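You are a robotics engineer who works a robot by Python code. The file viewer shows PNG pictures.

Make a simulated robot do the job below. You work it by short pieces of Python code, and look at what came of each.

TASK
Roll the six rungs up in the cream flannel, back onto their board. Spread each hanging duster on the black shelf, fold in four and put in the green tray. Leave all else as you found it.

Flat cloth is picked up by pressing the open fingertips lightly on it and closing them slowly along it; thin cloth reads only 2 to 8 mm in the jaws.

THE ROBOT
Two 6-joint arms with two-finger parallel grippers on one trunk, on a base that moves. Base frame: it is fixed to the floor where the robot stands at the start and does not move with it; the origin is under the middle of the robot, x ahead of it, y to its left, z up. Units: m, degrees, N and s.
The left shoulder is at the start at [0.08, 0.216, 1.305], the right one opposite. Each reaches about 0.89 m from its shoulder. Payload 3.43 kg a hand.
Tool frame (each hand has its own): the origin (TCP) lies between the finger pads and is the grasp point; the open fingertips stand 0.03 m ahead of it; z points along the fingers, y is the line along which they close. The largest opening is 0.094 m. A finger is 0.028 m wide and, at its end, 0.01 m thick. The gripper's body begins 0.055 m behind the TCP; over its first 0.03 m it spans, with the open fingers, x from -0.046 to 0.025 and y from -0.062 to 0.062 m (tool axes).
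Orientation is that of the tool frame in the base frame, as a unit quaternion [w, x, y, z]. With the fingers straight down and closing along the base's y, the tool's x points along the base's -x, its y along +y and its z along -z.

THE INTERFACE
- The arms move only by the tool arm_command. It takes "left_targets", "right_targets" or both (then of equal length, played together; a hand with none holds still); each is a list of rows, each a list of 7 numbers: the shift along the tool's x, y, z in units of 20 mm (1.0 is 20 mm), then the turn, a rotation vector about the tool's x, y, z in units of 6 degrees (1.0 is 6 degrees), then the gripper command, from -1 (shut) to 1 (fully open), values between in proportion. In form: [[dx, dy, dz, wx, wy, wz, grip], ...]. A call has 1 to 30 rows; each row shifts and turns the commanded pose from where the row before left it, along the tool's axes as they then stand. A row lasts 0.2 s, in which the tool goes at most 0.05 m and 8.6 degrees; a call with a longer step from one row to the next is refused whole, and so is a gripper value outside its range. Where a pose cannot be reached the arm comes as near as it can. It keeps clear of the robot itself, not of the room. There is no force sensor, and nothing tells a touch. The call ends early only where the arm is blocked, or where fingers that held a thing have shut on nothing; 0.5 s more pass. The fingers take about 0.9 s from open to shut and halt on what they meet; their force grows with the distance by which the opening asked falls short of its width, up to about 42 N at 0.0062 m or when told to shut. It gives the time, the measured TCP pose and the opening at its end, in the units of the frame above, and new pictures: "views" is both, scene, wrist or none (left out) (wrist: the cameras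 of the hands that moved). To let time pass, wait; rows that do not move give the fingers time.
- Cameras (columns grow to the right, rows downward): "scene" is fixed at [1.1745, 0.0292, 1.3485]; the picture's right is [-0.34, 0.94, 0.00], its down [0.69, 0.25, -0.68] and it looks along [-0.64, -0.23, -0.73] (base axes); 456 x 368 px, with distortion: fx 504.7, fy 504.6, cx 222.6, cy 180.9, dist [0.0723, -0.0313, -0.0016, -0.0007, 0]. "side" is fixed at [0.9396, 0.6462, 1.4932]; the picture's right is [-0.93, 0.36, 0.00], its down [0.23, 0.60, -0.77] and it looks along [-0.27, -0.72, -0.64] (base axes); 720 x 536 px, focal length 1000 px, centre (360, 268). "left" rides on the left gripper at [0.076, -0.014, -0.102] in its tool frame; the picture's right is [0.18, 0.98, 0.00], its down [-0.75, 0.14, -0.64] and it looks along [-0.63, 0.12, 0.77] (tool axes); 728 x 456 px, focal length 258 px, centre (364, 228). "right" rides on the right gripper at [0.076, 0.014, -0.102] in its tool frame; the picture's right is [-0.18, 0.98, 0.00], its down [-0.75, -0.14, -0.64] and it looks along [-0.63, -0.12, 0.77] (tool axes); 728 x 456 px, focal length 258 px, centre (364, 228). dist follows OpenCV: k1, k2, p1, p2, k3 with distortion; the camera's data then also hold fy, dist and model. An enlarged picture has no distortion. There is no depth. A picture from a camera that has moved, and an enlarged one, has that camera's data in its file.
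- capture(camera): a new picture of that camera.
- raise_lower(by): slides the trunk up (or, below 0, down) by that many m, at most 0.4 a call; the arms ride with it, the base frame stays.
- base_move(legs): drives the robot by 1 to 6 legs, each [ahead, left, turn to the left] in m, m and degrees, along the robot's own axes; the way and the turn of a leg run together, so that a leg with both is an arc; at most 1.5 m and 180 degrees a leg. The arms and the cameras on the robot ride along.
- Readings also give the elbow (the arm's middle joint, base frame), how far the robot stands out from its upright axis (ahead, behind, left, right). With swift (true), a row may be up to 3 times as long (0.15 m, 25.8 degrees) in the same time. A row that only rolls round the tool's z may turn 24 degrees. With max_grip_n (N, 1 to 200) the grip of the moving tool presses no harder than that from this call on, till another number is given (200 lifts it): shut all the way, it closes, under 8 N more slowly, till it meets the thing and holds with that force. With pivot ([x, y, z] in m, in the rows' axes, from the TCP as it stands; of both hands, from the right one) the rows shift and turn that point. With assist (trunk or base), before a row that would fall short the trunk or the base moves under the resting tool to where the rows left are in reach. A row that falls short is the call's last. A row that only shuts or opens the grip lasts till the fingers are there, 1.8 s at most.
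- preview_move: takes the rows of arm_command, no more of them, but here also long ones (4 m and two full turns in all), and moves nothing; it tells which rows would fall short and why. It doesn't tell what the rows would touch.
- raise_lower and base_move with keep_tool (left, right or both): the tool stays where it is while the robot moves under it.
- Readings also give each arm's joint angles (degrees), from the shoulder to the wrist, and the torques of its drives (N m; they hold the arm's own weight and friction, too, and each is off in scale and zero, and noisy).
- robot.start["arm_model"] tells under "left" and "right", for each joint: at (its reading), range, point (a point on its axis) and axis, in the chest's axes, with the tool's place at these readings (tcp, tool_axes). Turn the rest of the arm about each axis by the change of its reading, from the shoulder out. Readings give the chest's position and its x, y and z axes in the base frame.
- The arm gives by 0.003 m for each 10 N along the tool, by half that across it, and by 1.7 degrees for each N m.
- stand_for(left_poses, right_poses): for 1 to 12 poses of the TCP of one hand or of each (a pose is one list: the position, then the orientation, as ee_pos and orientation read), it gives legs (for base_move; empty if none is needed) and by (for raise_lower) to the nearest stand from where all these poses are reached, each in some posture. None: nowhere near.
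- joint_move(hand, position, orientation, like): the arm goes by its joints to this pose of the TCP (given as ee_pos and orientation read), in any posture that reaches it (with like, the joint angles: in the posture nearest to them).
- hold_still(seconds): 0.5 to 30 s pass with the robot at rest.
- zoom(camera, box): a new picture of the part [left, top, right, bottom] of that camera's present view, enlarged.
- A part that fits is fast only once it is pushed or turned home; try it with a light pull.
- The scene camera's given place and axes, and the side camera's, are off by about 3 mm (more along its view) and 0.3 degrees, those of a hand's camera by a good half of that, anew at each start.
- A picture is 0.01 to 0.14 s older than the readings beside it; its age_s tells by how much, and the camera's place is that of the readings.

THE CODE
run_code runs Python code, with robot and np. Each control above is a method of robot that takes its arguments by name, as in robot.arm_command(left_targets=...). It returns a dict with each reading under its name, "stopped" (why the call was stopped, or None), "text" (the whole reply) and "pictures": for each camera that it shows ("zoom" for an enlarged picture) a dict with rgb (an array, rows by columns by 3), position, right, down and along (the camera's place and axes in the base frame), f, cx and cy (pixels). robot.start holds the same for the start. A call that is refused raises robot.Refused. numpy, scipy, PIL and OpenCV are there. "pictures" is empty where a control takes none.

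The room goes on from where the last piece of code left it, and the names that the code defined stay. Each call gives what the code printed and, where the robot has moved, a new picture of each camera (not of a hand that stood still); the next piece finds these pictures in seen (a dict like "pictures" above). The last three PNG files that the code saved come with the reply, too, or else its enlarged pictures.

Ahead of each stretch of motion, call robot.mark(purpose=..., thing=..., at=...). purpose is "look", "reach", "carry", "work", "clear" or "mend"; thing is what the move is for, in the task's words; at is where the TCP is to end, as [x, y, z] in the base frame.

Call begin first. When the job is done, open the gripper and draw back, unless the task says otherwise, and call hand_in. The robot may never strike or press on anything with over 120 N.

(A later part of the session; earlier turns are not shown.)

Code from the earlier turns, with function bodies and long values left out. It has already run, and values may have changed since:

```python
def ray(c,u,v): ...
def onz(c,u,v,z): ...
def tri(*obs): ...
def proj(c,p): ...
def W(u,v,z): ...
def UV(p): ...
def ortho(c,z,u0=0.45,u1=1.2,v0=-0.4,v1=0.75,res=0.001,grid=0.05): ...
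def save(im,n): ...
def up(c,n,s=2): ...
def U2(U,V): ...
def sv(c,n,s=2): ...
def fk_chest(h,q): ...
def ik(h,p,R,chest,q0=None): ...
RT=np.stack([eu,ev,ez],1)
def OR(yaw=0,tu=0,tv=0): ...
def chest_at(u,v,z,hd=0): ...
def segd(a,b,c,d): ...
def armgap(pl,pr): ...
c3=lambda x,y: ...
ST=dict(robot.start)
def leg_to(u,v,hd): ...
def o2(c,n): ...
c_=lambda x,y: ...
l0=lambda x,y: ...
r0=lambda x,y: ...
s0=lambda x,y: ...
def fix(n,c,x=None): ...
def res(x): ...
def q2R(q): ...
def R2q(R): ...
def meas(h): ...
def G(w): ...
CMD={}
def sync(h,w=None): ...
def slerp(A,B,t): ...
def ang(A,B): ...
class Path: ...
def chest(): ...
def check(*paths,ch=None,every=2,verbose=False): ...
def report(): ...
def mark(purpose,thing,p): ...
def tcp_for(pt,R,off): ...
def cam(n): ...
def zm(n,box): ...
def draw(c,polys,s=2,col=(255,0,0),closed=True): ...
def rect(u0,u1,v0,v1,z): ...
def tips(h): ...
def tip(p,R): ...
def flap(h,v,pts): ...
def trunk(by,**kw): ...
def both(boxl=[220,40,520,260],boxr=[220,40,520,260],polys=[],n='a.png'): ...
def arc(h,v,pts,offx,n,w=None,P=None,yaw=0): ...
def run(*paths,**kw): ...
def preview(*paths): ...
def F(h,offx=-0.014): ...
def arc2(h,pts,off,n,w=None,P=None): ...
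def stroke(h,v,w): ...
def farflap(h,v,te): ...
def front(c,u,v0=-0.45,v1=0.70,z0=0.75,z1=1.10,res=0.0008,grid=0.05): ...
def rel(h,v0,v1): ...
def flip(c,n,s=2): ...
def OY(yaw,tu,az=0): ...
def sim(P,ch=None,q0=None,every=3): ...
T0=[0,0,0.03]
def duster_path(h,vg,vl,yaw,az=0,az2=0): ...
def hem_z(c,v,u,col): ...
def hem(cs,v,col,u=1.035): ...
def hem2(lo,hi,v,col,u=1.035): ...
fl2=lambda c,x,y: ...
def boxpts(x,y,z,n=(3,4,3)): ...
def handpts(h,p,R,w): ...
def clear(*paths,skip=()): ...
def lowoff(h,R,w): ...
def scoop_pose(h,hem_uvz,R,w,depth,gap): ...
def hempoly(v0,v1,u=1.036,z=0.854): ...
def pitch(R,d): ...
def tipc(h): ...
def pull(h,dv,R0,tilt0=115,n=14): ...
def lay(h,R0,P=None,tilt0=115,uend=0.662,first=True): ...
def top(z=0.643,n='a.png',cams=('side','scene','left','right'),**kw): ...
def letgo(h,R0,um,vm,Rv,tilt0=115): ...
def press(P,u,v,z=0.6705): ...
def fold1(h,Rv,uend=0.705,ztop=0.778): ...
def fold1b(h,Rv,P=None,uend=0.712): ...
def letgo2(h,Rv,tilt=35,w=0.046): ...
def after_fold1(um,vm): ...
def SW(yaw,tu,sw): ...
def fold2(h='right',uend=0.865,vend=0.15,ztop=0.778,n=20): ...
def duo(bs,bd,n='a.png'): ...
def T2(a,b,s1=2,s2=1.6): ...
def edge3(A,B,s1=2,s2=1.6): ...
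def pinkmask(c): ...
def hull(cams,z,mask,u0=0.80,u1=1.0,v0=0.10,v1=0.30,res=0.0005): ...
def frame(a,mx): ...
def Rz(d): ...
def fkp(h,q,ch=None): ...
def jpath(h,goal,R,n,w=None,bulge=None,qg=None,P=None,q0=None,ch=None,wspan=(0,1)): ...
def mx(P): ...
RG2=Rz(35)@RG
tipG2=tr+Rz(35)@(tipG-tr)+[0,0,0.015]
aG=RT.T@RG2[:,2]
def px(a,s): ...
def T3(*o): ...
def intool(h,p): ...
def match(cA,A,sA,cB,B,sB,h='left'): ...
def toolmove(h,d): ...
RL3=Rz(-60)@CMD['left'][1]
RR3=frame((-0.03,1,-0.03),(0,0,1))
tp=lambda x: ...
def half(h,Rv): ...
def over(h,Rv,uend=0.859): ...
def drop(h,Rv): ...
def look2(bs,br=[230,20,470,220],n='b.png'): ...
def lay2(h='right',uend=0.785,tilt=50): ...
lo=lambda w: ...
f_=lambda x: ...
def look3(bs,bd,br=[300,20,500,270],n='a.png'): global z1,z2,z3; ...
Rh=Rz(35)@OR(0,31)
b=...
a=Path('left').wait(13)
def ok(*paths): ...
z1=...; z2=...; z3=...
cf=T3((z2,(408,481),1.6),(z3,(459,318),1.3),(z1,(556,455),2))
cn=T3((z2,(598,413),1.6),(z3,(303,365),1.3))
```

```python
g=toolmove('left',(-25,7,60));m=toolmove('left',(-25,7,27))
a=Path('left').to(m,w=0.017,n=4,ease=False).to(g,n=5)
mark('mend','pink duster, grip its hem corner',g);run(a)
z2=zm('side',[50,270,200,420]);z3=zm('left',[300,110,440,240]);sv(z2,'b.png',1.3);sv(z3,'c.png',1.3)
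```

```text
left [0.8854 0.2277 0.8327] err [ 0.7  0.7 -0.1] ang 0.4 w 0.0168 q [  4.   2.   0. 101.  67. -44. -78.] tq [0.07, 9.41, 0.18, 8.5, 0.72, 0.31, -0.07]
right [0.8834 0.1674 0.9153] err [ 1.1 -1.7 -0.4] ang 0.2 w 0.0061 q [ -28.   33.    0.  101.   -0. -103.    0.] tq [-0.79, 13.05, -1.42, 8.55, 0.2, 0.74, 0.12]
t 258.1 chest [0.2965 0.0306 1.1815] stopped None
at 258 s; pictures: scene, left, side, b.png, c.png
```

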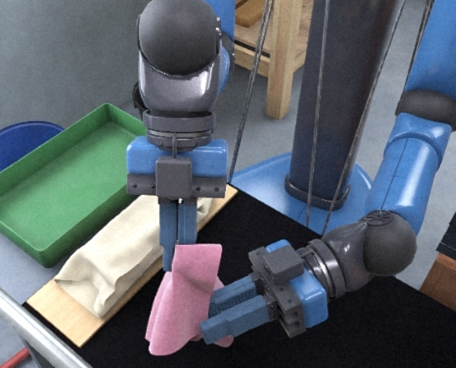

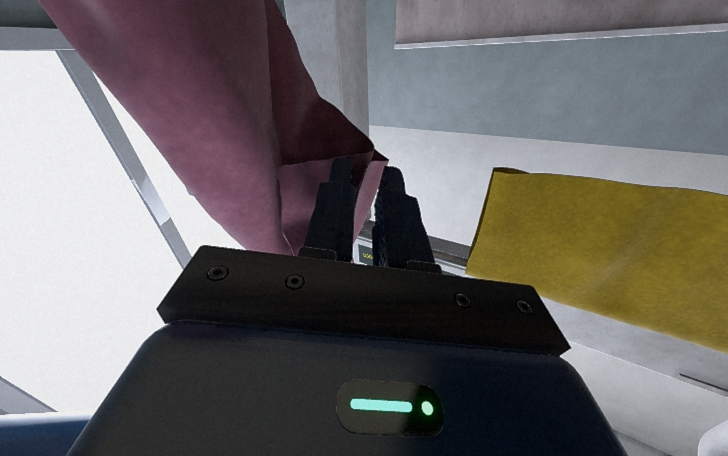

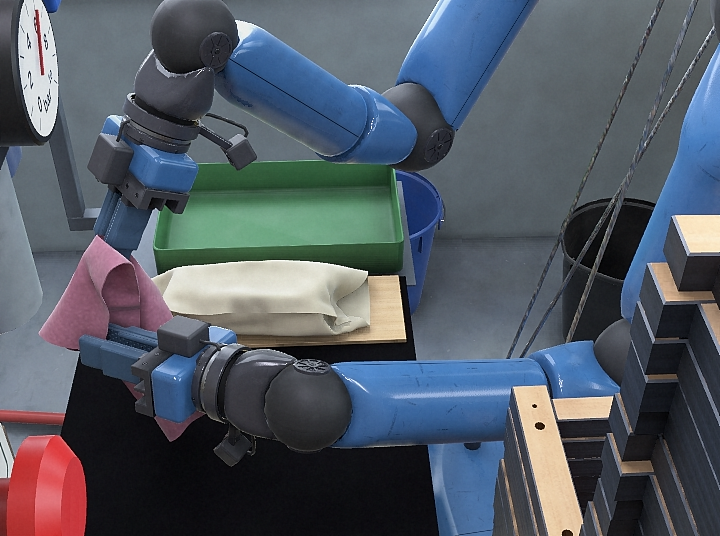

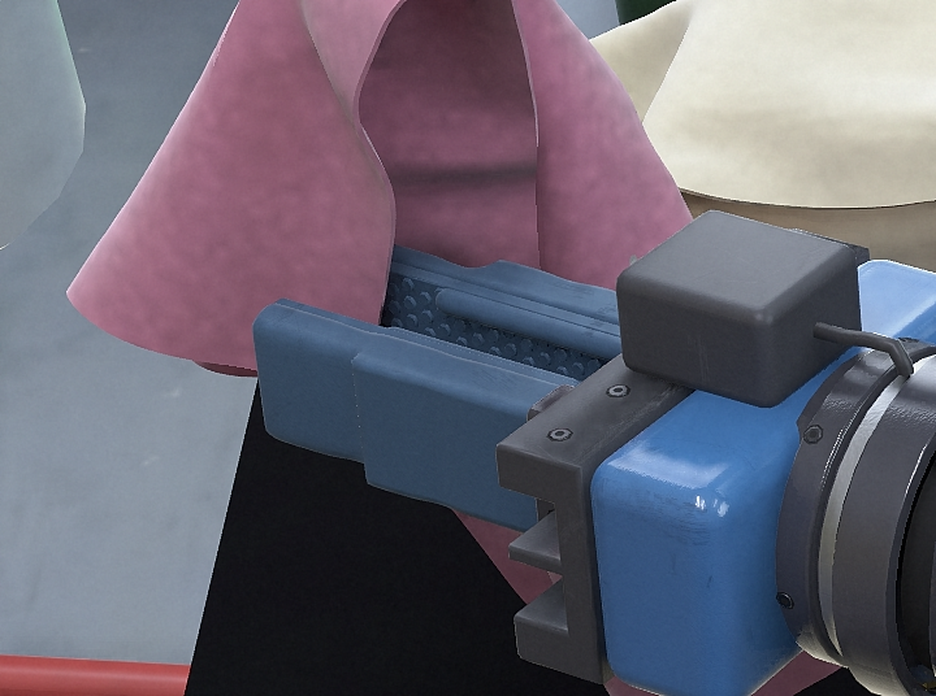

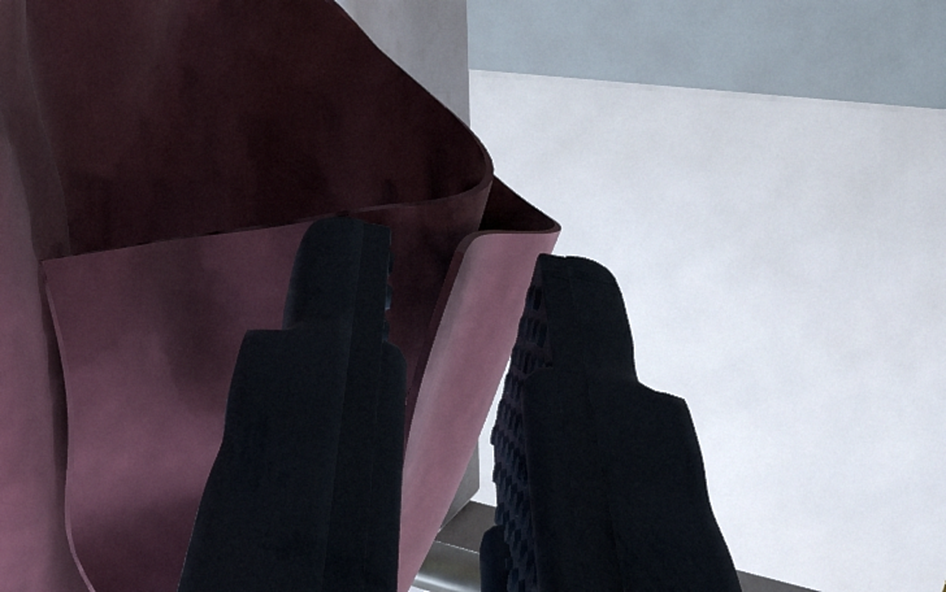

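```python
match(z3,[(462,245),(447,295),(425,355),(407,440)],1.3,z2,[(381,322),(386,285),(392,240),(395,205)],1.3)
match(z3,[(44,261),(48,300),(62,360),(68,450)],1.3,z2,[(539,265),(537,200)],1.3)
```

```text
(381, 322) [413. 411.] (array([0.8984, 0.2153, 0.8343]), [0.0, 0.0]) [-4.3 -3.7 17.2]
   (386, 285) [407. 440.] (array([0.8981, 0.2125, 0.8401]), [0.0018, 0.0018]) [-10.6  -4.9  17.6]
   (392, 240) [407. 440.] (array([0.8995, 0.2077, 0.8444]), [0.0056, 0.0056]) [-15.9  -7.3  20.7]
   (395, 205) [407. 440.] (array([0.9008, 0.204 , 0.8478]), [0.0084, 0.0084]) [-20.1  -9.1  23.3]
   (539, 265) [ 62. 363.] (array([0.8716, 0.1866, 0.822 ]), [0.0, 0.0]) [  0.2 -43.8   9. ]
   (537, 200) [ 68. 450.] (array([0.8718, 0.1818, 0.8351]), [0.0013, 0.0013]) [-13.6 -44.8  10.1]
at 258 s; pictures: none, as the robot has not moved
```

```python
a=Path('left').to(toolmove('left',(0,0,5)),n=2,ease=False).to(w=0,n=1,ease=False).wait(3);run(a)
z2=zm('side',[50,270,200,420]);z3=zm('left',[300,110,440,240]);save(np.hstack([f_(z2),f_(z3)]),'a.png')
tl=tipc('left');tr=tipc('right');print(tl,tr,np.linalg.norm(tl-tr))
```

```text
left [0.8901 0.2254 0.8321] err [ 1.1  0.8 -0.2] ang 0.4 w 0.0019 q [  4.   2.   0. 100.  67. -44. -78.] tq [0.09, 10.33, 0.04, 8.22, 0.76, 0.41, -0.1]
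right [0.8834 0.1674 0.9153] err [ 1.1 -1.7 -0.4] ang 0.2 w 0.0061 q [ -28.   33.    0.  101.   -0. -103.    0.] tq [-0.84, 12.72, -1.15, 8.56, 0.19, 0.7, 0.14]
t 260.7 chest [0.2965 0.0306 1.1815] stopped None
[0.9152 0.2101 0.8293] [0.895 0.178 0.89 ] 0.07157449466084467
at 261 s; pictures: scene, left, side, a.png
```

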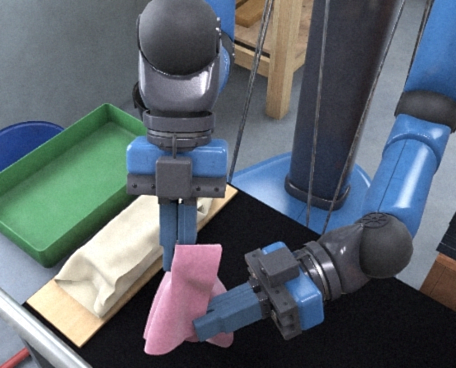

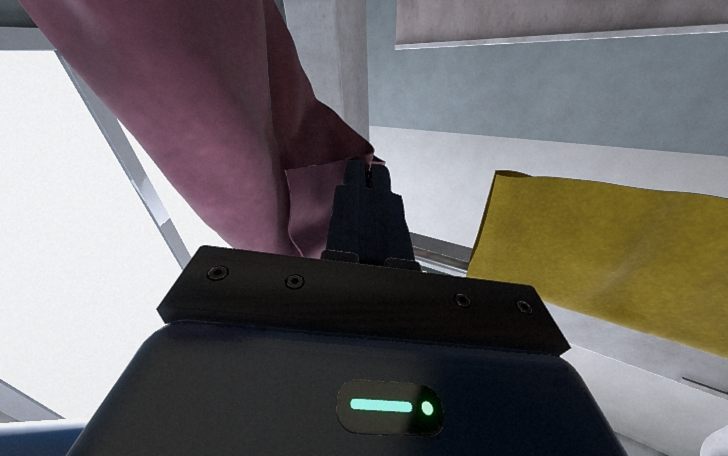

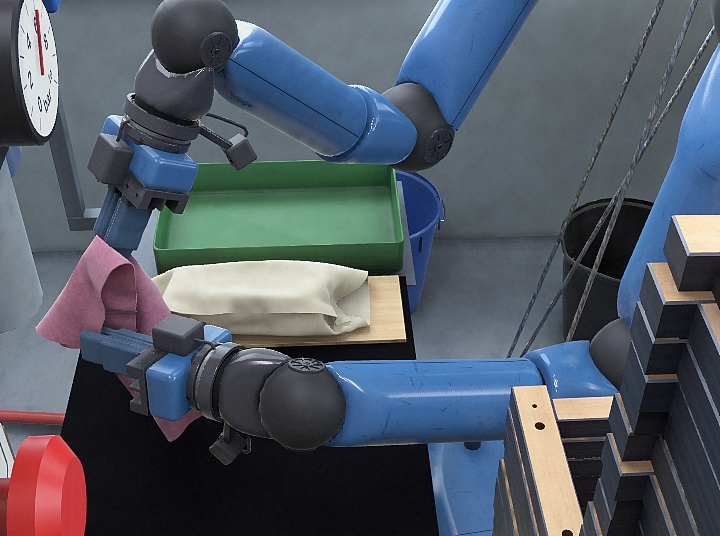

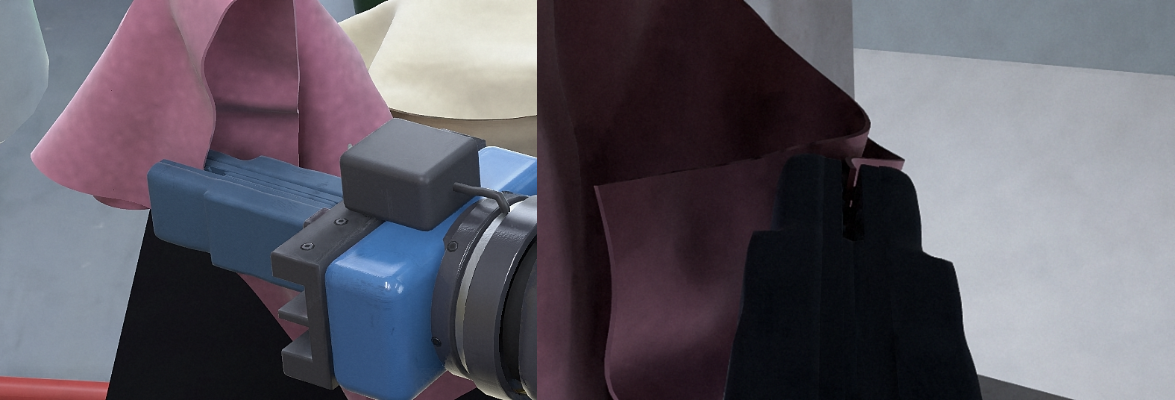

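```python
Rr=CMD['right'][1];zr=RT.T@Rr[:,2]
a=arc2('left',[(0.912,0.236,0.853,slerp(CMD['left'][1],OY(-62,76,-32),0.5)),(0.908,0.25,0.895,OY(-62,76,-32)),(0.912,0.245,0.965,OY(-80,74,-44)),(0.92,0.212,1.03,RL3)],T0,24).wait(6)
b=Path('right').wait(6).to(w=0.04,n=2,ease=False).wait(1)
arc2('right',[(*(tr-0.035*zr+[-0.008,-0.014,0]),Rr),(0.85,0.09,0.905,slerp(Rr,RR3,0.35)),(0.865,0.065,0.875,slerp(Rr,RR3,0.72)),(0.885,0.075,0.86,RR3)],T0,19,w=0.024,P=b)
for i in range(9,len(b.P)): b.P[i]=(b.P[i][0],b.P[i][1],0.04 if i<18 else 0.024)
print([round(float(np.linalg.norm(tp(x)-tp(y))),3) for x,y in zip(a.P[:14],b.P)]);sim(a,every=0);sim(b,every=0);check(a,b);clear(a,b)
if ok(a,b):
    mark('mend','pink duster, hang it by one corner',a.last[0]);run(a,b);ST.update(robot.hold_still(seconds=4))
    z3=zm('right',[230,0,510,260]);z1=zm('scene',[110,180,290,368]);z2=zm('side',[0,200,240,480]);sv(z3,'c.png',1.6);sv(z1,'a.png',2.2)
```

```text
[0.072, 0.071, 0.071, 0.07, 0.071, 0.071, 0.071, 0.071, 0.071, 0.072, 0.078, 0.085, 0.094, 0.103]
left max step [1. 2. 0. 2. 2. 3. 4.] err 0.0 J5 55.0 69.0 J7 -134.0 -78.0
right max step [4. 3. 0. 7. 9. 4. 8.] err 0.0 J5 -0.0 88.0 J7 -82.0 0.0
rows 30 ik err {'left': np.float64(0.0), 'right': np.float64(0.0)} arm gap 0.099 stack 0.051 end q {'left': [11.0, 34.0, 0.0, 101.0, 69.0, -95.0, -134.0], 'right': [6.0, 22.0, 0.0, 76.0, 88.0, -90.0, -82.0]}
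near: {}
left [0.9072 0.2376 1.0385] err [ 1.4  0.9 -0.8] ang 0.3 w 0.0019 q [  11.   34.    0.  101.   69.  -95. -134.] tq [-0.05, 17.75, -0.06, 5.9, 0.91, 0.76, -0.17]
right [0.8874 0.0434 0.8603] err [ 1.5 -1.6 -0.6] ang 0.2 w 0.0231 q [  6.  22.   0.  76.  88. -90. -82.] tq [-0.82, 10.91, -1.12, 9.08, 1.29, 0.34, 0.1]
t 267.1 chest [0.2966 0.0306 1.1815] stopped None
at 272 s; pictures: scene, right, left, side, c.png, a.png
```

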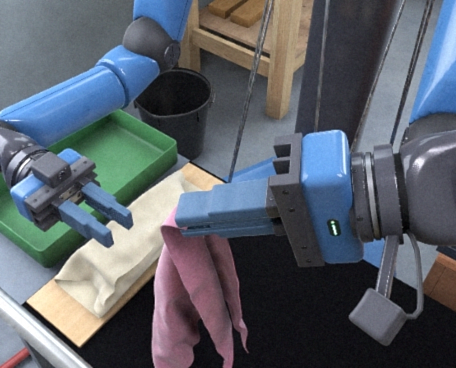

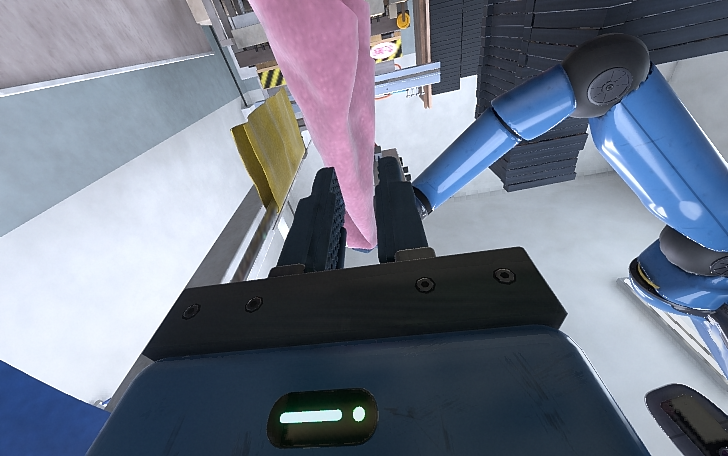

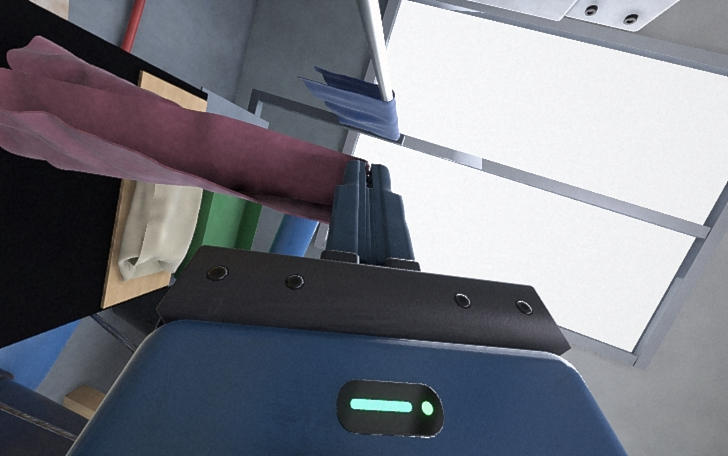

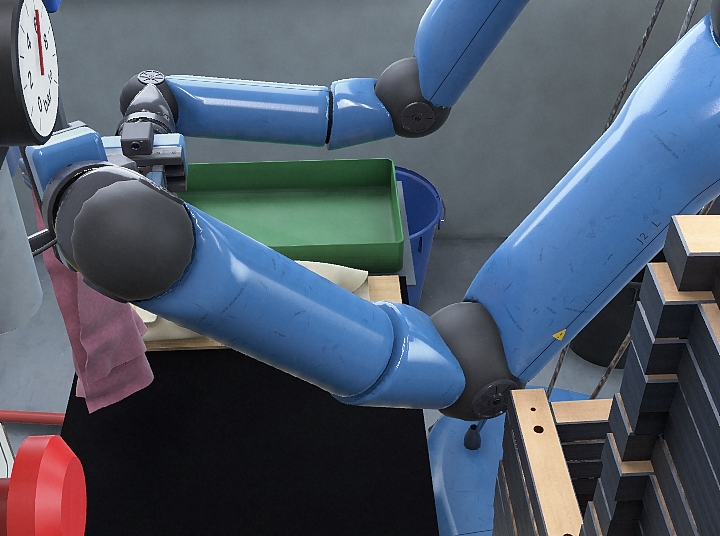

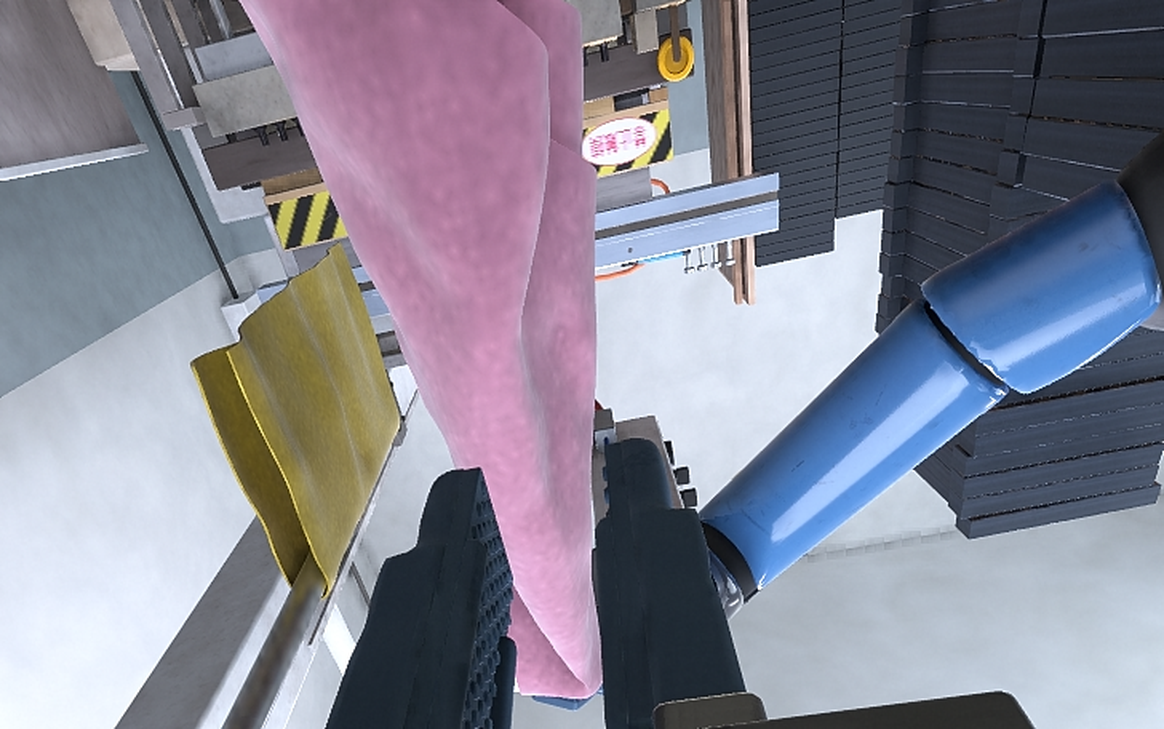

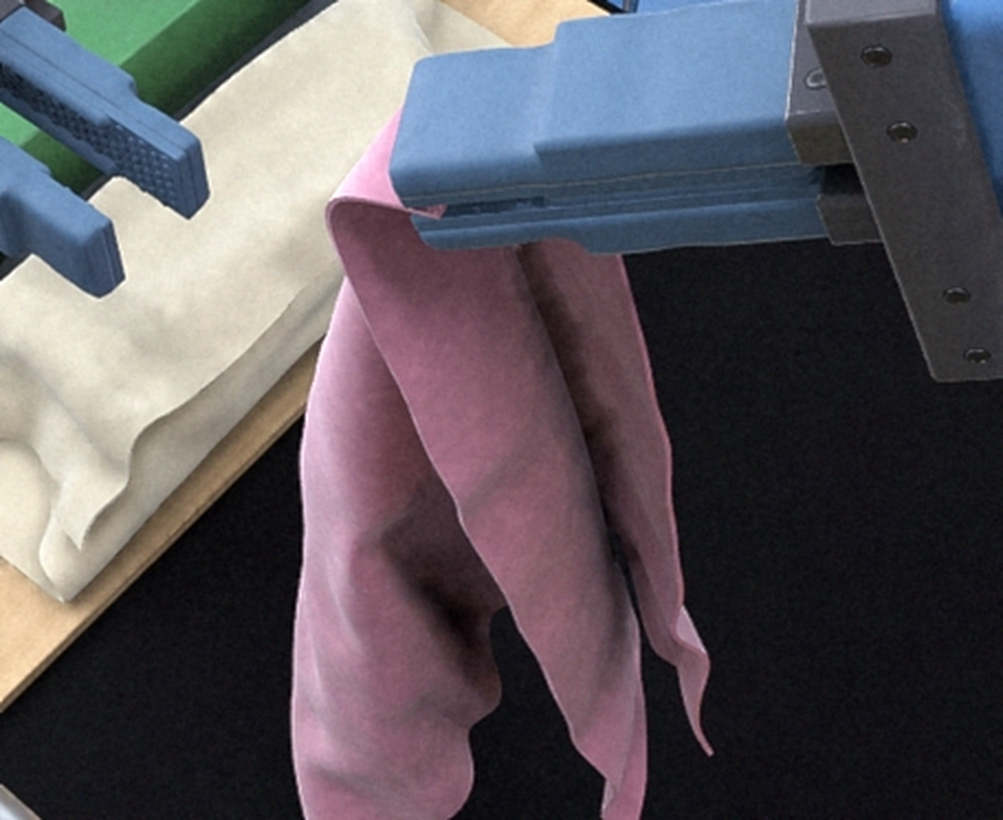

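```python
z2=zm('side',[40,260,190,420]);z4=zm('left',[0,20,300,240]);z1=zm('scene',[150,260,280,368]);sv(z2,'b.png',1.5);sv(z4,'c.png',1.5);sv(z1,'a.png',2)
```

```text
at 272 s; pictures: b.png, c.png, a.png
```

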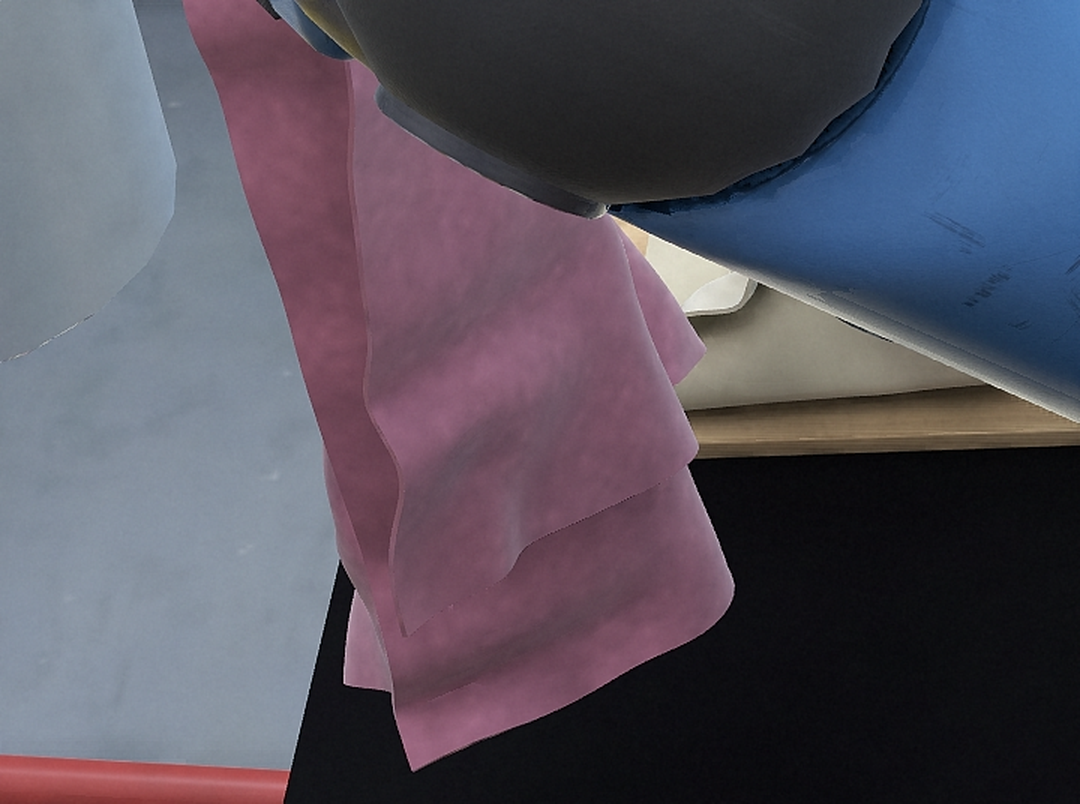

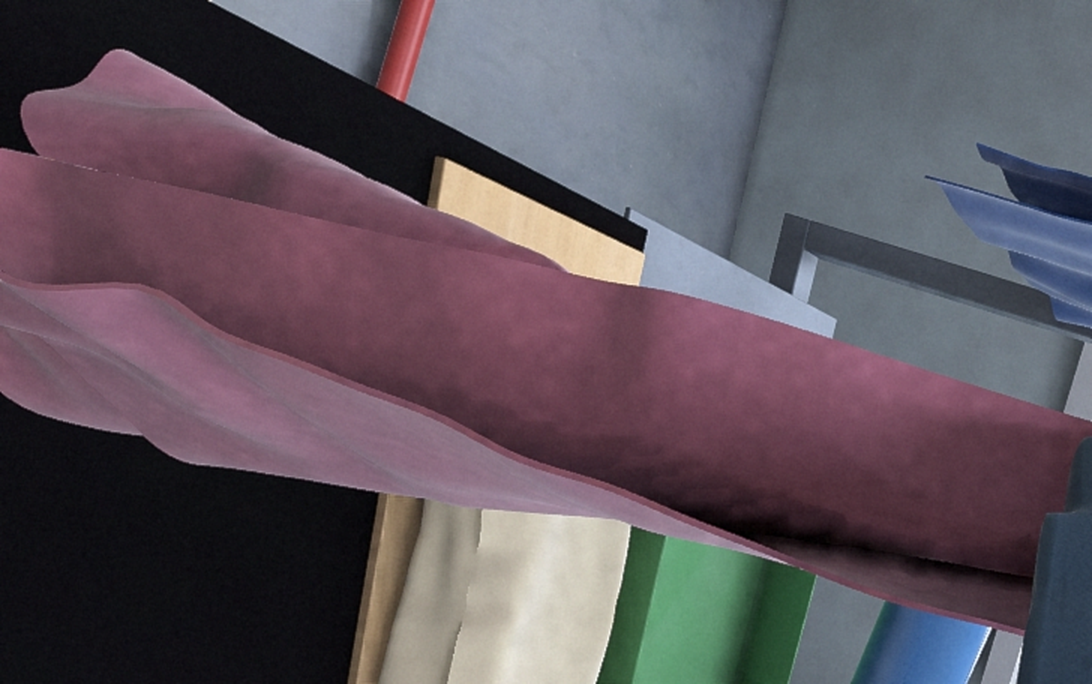

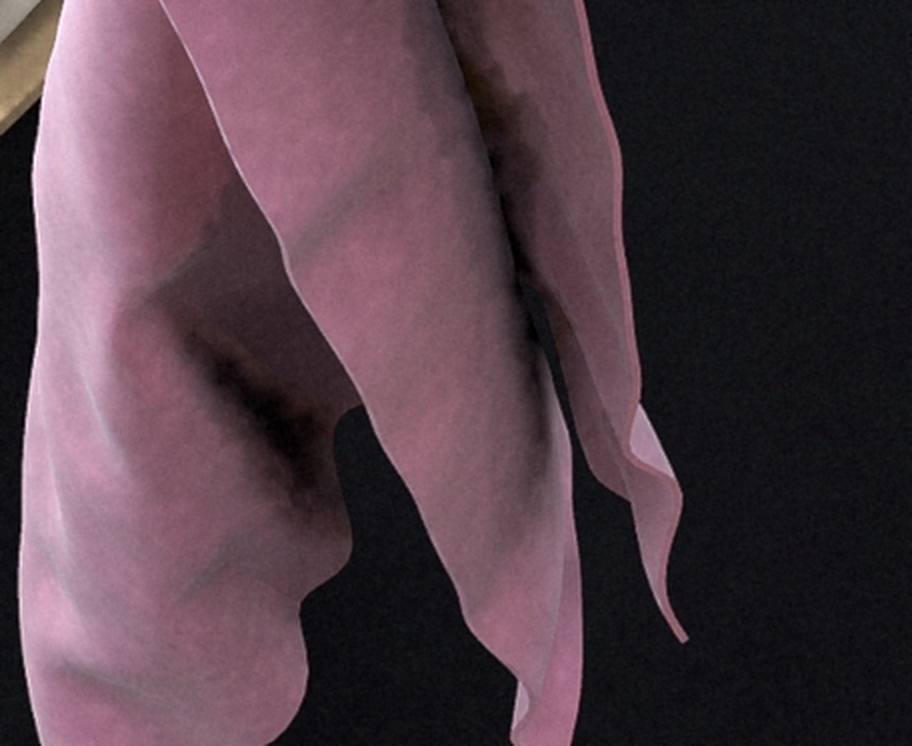

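```python
c=T3((z2,(403,635),1.5),(z1,(686,641),2));print('corner',c)
match(z1,[(686,641),(660,600),(640,545),(630,500),(600,480),(570,400)],2,z2,[(450,605),(505,575),(525,545),(600,512),(660,485)],1.5)
match(z1,[(686,641),(665,590),(668,545),(680,495),(635,455),(640,400),(622,250)],2,z2,[(393,560),(402,485),(368,405),(370,340)],1.5)
a=arc2('left',[(0.935,0.22,1.025,OY(-72,50,-28)),(0.945,0.228,1.022,OY(-25,37,0)),(0.945,0.232,1.022,OR(25,35)),(0.945,0.235,1.022,OR(75,35))],T0,29)
print(mx(a));sim(a,every=4);check(a);clear(a);print(ok(a))
```

```text
corner (array([0.9057, 0.276 , 0.835 ]), [0.0004, 0.0004])
   (450, 605) [654. 585.] (array([0.8997, 0.2659, 0.8314]), [0.0, 0.0]) [   8.8 -205.8   37. ]
   (505, 575) [634. 519.] (array([0.8918, 0.2562, 0.8287]), [0.0001, 0.0001]) [  -2.9 -207.    42.1]
   (525, 545) [600. 480.] (array([0.8895, 0.2479, 0.8278]), [0.0001, 0.0001]) [  -9.1 -206.    48.1]
   (600, 512) [570. 400.] (array([0.8787, 0.2338, 0.8215]), [0.0003, 0.0003]) [ -25.5 -210.    56.5]
   (660, 485) [570. 400.] (array([0.8723, 0.2284, 0.817 ]), [0.0056, 0.0056]) [ -33.7 -213.9   59.3]
   (393, 560) [665. 587.] (array([0.906 , 0.2717, 0.8492]), [0.0001, 0.0001]) [  17.  -189.4   29.8]
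   (402, 485) [678. 505.] (array([0.9017, 0.27  , 0.8662]), [0.0, 0.0]) [  12.4 -173.4   23.9]
   (368, 405) [638. 458.] (array([0.9056, 0.2653, 0.8814]), [0.0, 0.0]) [  13.3 -157.1   24.9]
   (370, 340) [639. 390.] (array([0.9032, 0.2631, 0.8949]), [0.0001, 0.0001]) [  10.1 -144.1   21.4]
(np.float64(0.002), np.float64(10.0))
   0 [0.906 0.237 1.039] [  11.   34.    0.  101.   69.  -95. -134.] 0.0 elbow [0.57 0.33 0.9 ]
   4 [0.908 0.235 1.041] [   8.   33.    0.  110.   54.  -95. -115.] 0.0 elbow [0.57 0.31 0.9 ]
   8 [0.913 0.232 1.044] [   1.   36.    0.  115.   31. -103.  -92.] 0.0 elbow [0.59 0.29 0.91]
   12 [0.92  0.229 1.044] [  -5.   38.    0.  115.   13. -107.  -61.] 0.0 elbow [0.6  0.26 0.92]
   16 [0.926 0.228 1.046] [ -10.   43.    0.  110.   -1. -115.  -27.] 0.0 elbow [0.62 0.24 0.94]
   20 [0.928 0.231 1.046] [ -10.   44.    0.  108.   -2. -115.   11.] 6.0 elbow [0.63 0.24 0.94]
   24 [0.928 0.233 1.047] [ -10.   44.    0.  108.   -2. -115.   46.] 7.8 elbow [0.63 0.24 0.95]
   28 [0.928 0.235 1.047] [ -10.   44.    0.  108.   -2. -115.   72.] 7.8 elbow [0.63 0.24 0.95]
   29 [0.928 0.235 1.047] [ -10.   44.    0.  108.   -2. -115.   76.] 7.8 elbow [0.63 0.24 0.95]
left max step [ 2.  2.  0.  2.  6.  3. 10.] err 7.8 J5 -2.0 69.0 J7 -134.0 76.0
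18 left [0.928 0.229 1.046] [ -10.   43.    0.  109.   -2. -115.   -8.] 3.7
20 left [0.928 0.231 1.046] [ -10.   44.    0.  108.   -2. -115.   11.] 6.0
22 left [0.928 0.232 1.047] [ -10.   44.    0.  108.   -2. -115.   29.] 7.8
24 left [0.928 0.233 1.047] [ -10.   44.    0.  108.   -2. -115.   46.] 7.8
26 left [0.928 0.234 1.047] [ -10.   44.    0.  108.   -2. -115.   60.] 7.8
28 left [0.928 0.235 1.047] [ -10.   44.    0.  108.   -2. -115.   72.] 7.8
29 left [0.928 0.235 1.047] [ -10.   44.    0.  108.   -2. -115.   76.] 7.8
rows 29 ik err {'left': np.float64(7.8), 'right': np.float64(0.0)} arm gap 0.262 stack 0.06 end q {'left': [-10.0, 44.0, 0.0, 108.0, -2.0, -115.0, 76.0]}
near: {}
NOT OK left hand would fall short: row 19, 20, 21, 22, 23, 24, 25, 26, 27, 28, 29 (row 19: joint 5 at its end (1 is at the shoulder); short by 0.003 m and 9.0 degrees; the last pose is in reach with the trunk moved by 0.05 m; with assist the robot looks for a place from which the rows are in reach) [(np.float64(0.002), np.float64(10.0))]
False
at 272 s; pictures: scene, side
```

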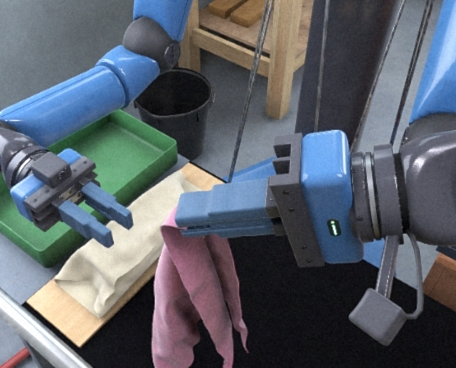

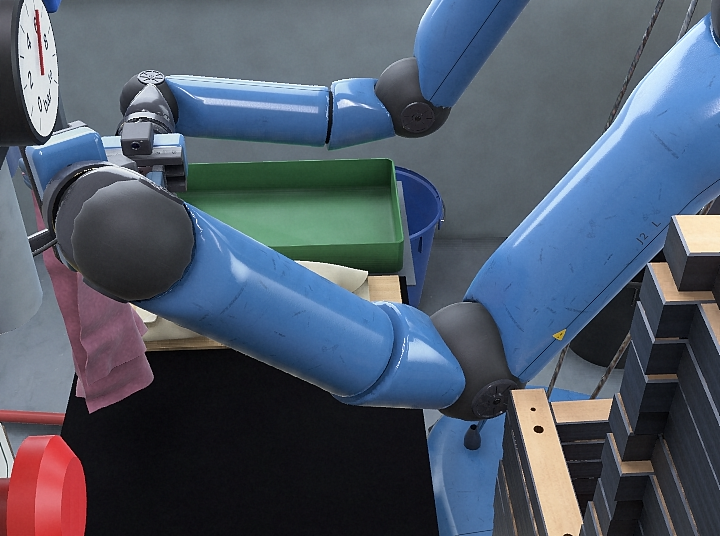

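```python
a=arc2('left',[(0.93,0.22,1.022,OY(-72,52,-28)),(0.94,0.228,1.016,OY(-28,41,0)),(0.94,0.235,1.014,OR(12,39)),(0.94,0.24,1.014,OR(50,39))],T0,30)
print(mx(a));sim(a,every=0)
if ok(a):
    mark('mend','pink duster, turn its second corner to the right hand',a.last[0]);run(a);ST.update(robot.hold_still(seconds=4))
    z3=zm('right',[230,0,510,260]);z1=zm('scene',[110,200,290,368]);z2=zm('side',[0,240,200,480]);sv(z3,'c.png',1.6);sv(z1,'a.png',2);sv(z2,'b.png',1.3)
```

```text
(np.float64(0.002), np.float64(8.1))
left max step [2. 1. 0. 2. 6. 3. 8.] err 0.0 J5 -2.0 69.0 J7 -134.0 51.0
left [0.9225 0.2411 1.0364] err [ 1.4  1.1 -0.9] ang 0.2 w 0.0019 q [  -9.   41.    0.  112.   -1. -114.   51.] tq [-0.33, 18.66, 0.13, 4.84, -0.13, 0.76, -0.15]
right [0.8874 0.0435 0.8602] err [ 1.5 -1.5 -0.7] ang 0.2 w 0.0231 q [  6.  22.   0.  76.  88. -90. -82.] tq [-0.88, 10.98, -1.17, 9.89, 1.36, 0.2, 0.1]
t 277.9 chest [0.2965 0.0305 1.1815] stopped None
at 283 s; pictures: scene, left, side, c.png, a.png, b.png
```

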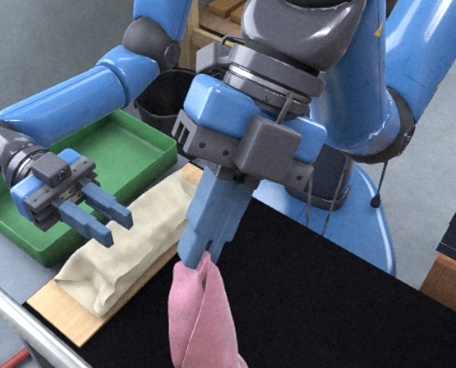

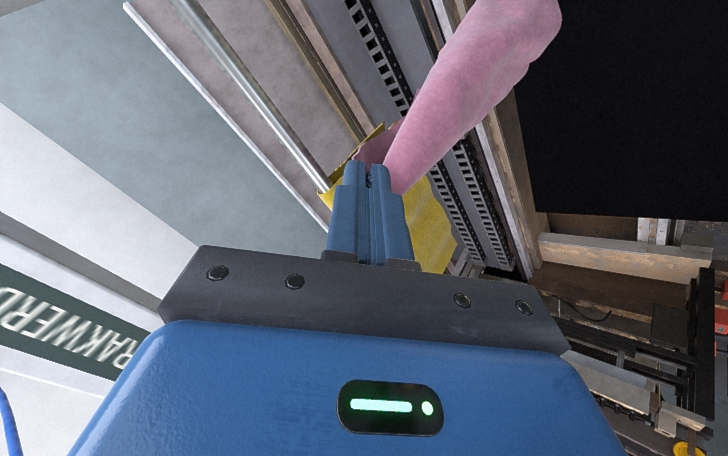

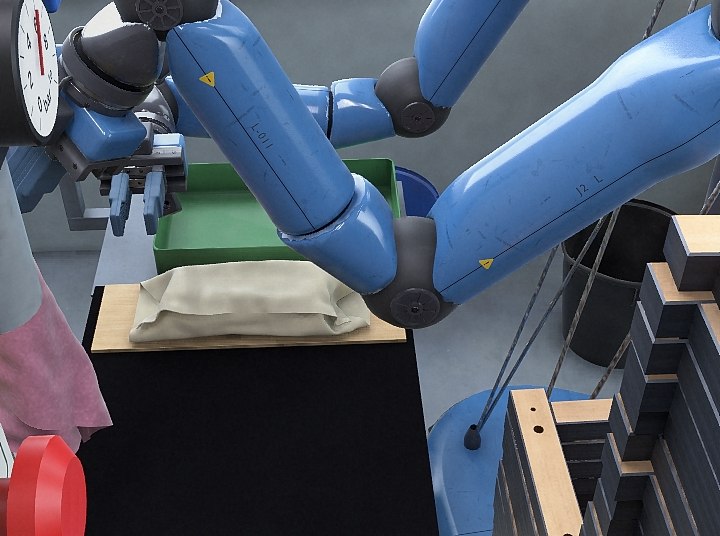

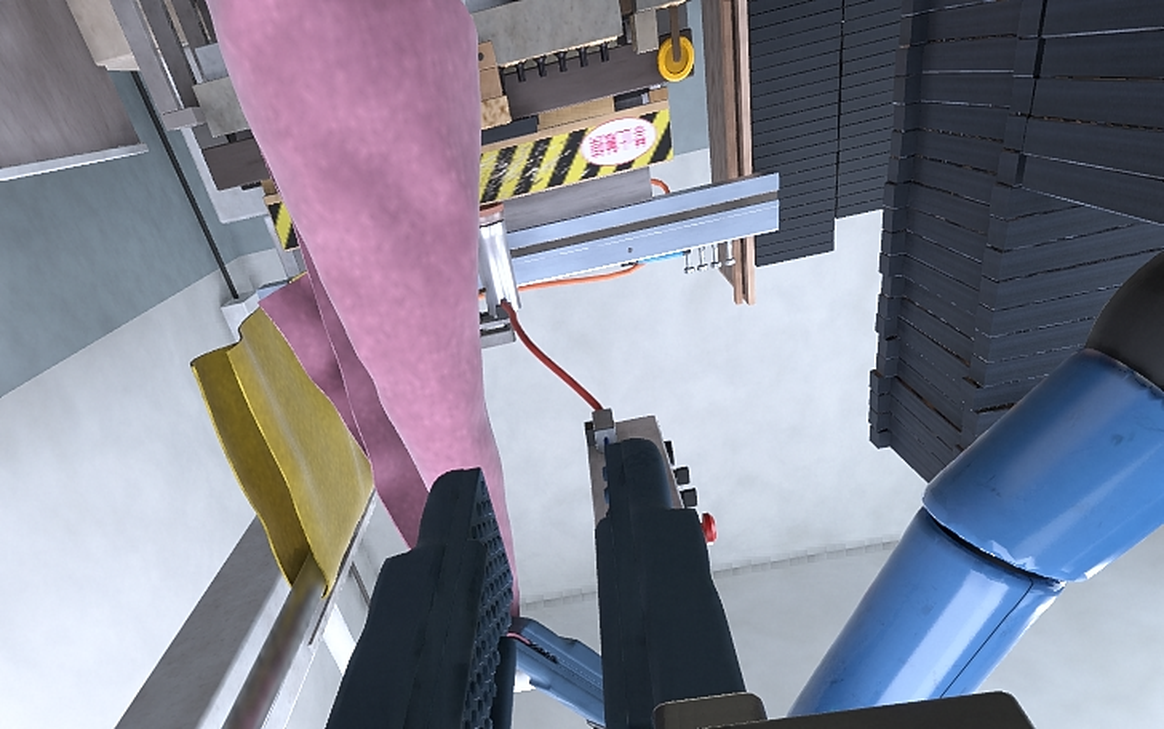

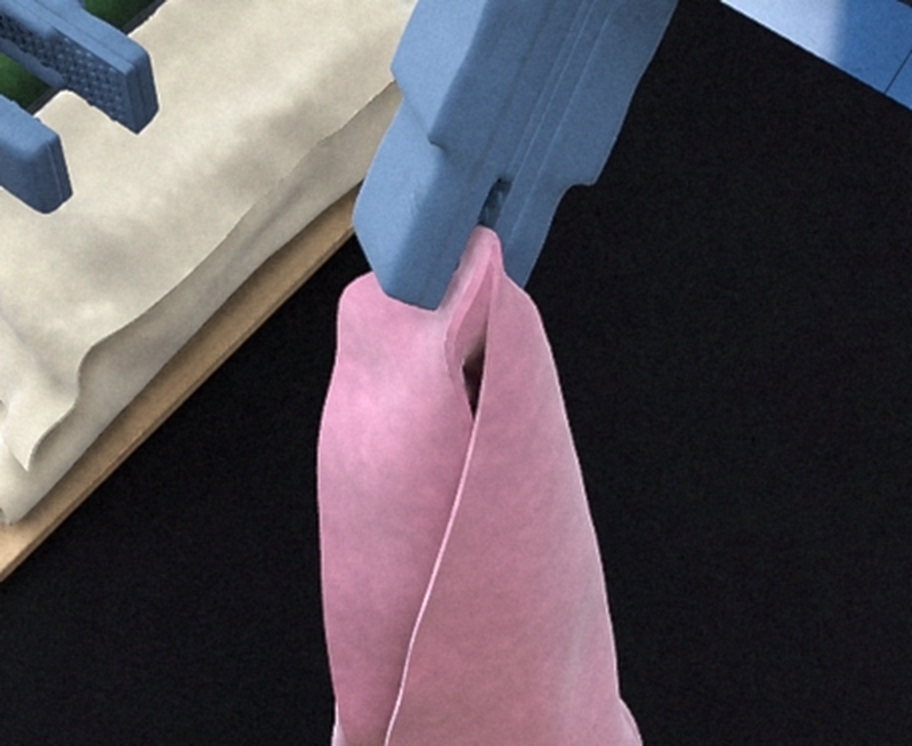

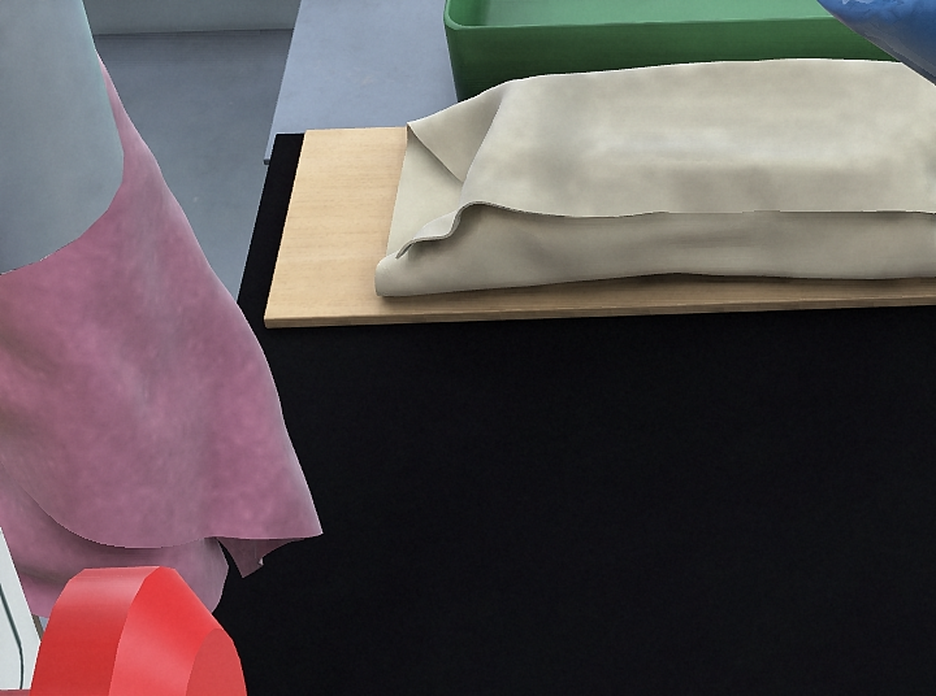

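```python
z4=zm('left',[320,90,460,210]);sv(z4,'a.png',1.3)
tl=tipc('left')
def onsphere(c,q,s,ctr,L):
    o,d=ray(c,*px(q,s));o=UV(o);d=RT.T@d;q_=o-ctr;B_=q_@d;D=np.sqrt(max(B_*B_-q_@q_+L*L,0));return (o+d*(-B_-D)).round(3),(o+d*(-B_+D)).round(3)
print(onsphere(z3,(258,303),1.6,tl,0.205),onsphere(z3,(303,273),1.6,tl,0.21))
print('hem');match(z3,[(258,303),(285,340),(310,380),(345,420),(370,460),(375,490),(412,548)],1.6,z1,[(388,740),(410,650),(440,545),(470,440)],2,'right')
z3c=zm('right',[200,0,400,130]);sv(z3c,'c.png',1.3)
```

```text
(array([0.968, 0.165, 0.825]), array([1.031, 0.321, 0.85 ])) (array([0.951, 0.161, 0.82 ]), array([1.011, 0.34 , 0.844]))
hem
   (388, 740) [390. 514.] (array([0.9888, 0.2685, 0.9469]), [0.0001, 0.0001]) [ -93.2 -107.6  219.5]
   (410, 650) [412. 548.] (array([0.9822, 0.2675, 0.9678]), [0.0017, 0.0017]) [-114.1 -100.9  218.1]
   (440, 545) [412. 548.] (array([0.9709, 0.2574, 0.9642]), [0.0098, 0.0098]) [-110.2  -89.3  208.4]
   (470, 440) [412. 548.] (array([0.9597, 0.2481, 0.9624]), [0.0184, 0.0184]) [-108.1  -77.9  199.5]
at 285 s; pictures: a.png, c.png
```

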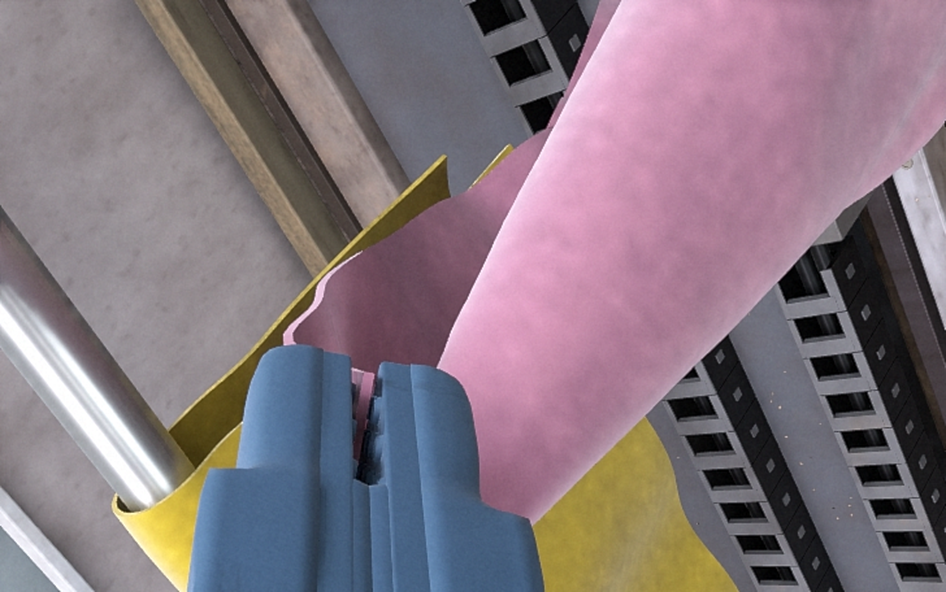

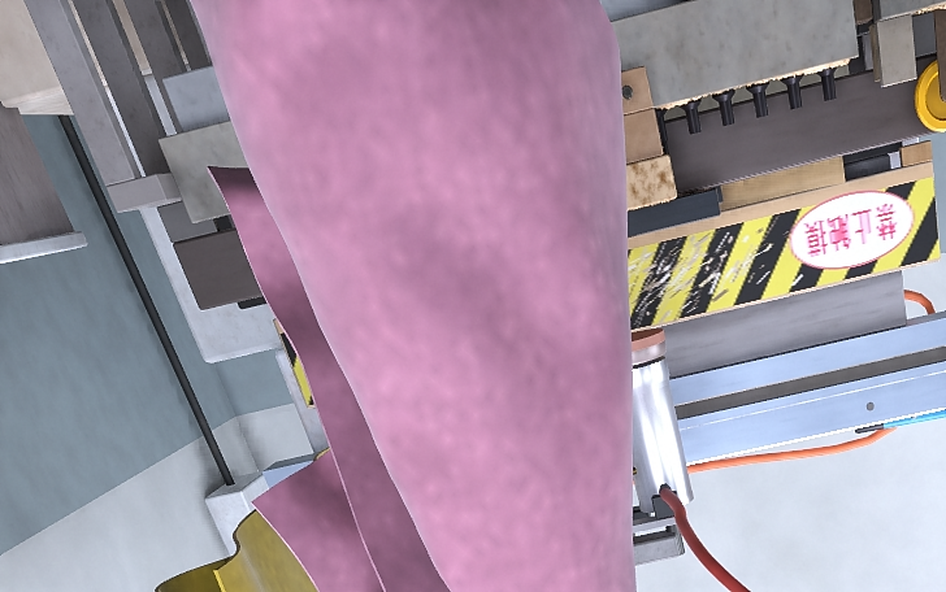

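```python
print(T3((z4,(362,252),1.3),(z3c,(252,501),1.3)));match(z3c,[(252,501),(290,474),(328,450)],1.3,z4,[(410,220),(465,193),(510,152)],1.3,'right')
R0=CMD['left'][1]
a=arc2('left',[(0.90,0.24,1.014,Rz(-35)@R0),(0.87,0.245,1.014,Rz(-92)@R0)],T0,22)
print(mx(a));sim(a,every=4);check(a);clear(a);print(ok(a))
```

```text
(array([1.0506, 0.2943, 0.8667]), [0.0298, 0.0298])
   (410, 220) [252. 501.] (array([1.0446, 0.2914, 0.8612]), [0.0234, 0.0234]) [  -8.3 -164.2  243.2]
   (465, 193) [252. 501.] (array([1.0382, 0.2898, 0.8559]), [0.0164, 0.0164]) [  -2.9 -157.7  242. ]
   (510, 152) [252. 501.] (array([1.0308, 0.2838, 0.8513]), [0.0108, 0.0108]) [   1.9 -150.2  236.3]
(np.float64(0.004), np.float64(6.0))
   0 [0.921 0.24  1.037] [  -9.   41.    0.  112.   -1. -114.   51.] 0.0 elbow [0.61 0.25 0.93]
   4 [0.909 0.243 1.037] [  -6.   40.    0.  114.    8. -115.   44.] 1.2 elbow [0.61 0.26 0.93]
   8 [0.893 0.248 1.037] [  -0.   38.    0.  115.   22. -115.   35.] 9.4 elbow [0.6  0.28 0.92]
   12 [0.88  0.254 1.037] [   5.   38.    0.  112.   39. -115.   21.] 21.6 elbow [0.6  0.31 0.92]
   16 [0.874 0.26  1.037] [   9.   40.    0.  104.   53. -115.    5.] 43.0 elbow [0.6  0.33 0.93]
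   20 [0.871 0.263 1.037] [  10.   42.    0.   97.   61. -115.   -9.] 67.9 elbow [0.61 0.33 0.94]
   22 [0.871 0.264 1.037] [  10.   42.    0.   94.   62. -115.  -14.] 77.6 elbow [0.61 0.33 0.94]
left max step [2. 0. 0. 2. 5. 0. 4.] err 77.6 J5 -1.0 62.0 J7 -14.0 51.0
6 left [0.901 0.245 1.037] [  -3.   39.    0.  115.   15. -115.   40.] 5.0
8 left [0.893 0.248 1.037] [  -0.   38.    0.  115.   22. -115.   35.] 9.4
10 left [0.886 0.25  1.037] [   2.   38.    0.  115.   30. -115.   29.] 14.5
12 left [0.88  0.254 1.037] [   5.   38.    0.  112.   39. -115.   21.] 21.6
14 left [0.876 0.257 1.037] [   8.   39.    0.  108.   47. -115.   13.] 31.3
16 left [0.874 0.26  1.037] [   9.   40.    0.  104.   53. -115.    5.] 43.0
18 left [0.872 0.262 1.037] [  10.   41.    0.  100.   58. -115.   -3.] 55.8
20 left [0.871 0.263 1.037] [  10.   42.    0.   97.   61. -115.   -9.] 67.9
22 left [0.871 0.264 1.037] [  10.   42.    0.   94.   62. -115.  -14.] 77.6
rows 22 ik err {'left': np.float64(77.6), 'right': np.float64(0.0)} arm gap 0.261 stack 0.065 end q {'left': [10.0, 42.0, 0.0, 94.0, 62.0, -115.0, -14.0]}
near: {}
NOT OK left hand would fall short: row 6, 8, 10, 12, 14, 21 (row 6: joint 5 at its end (1 is at the shoulder); short by 0.006 m and 4.0 degrees; the last pose is in reach with the trunk moved by 0.25 m; with assist the robot looks for a place from which the rows are in reach) [(np.float64(0.004), np.float64(6.0))]
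False
at 285 s; pictures: scene, side
```

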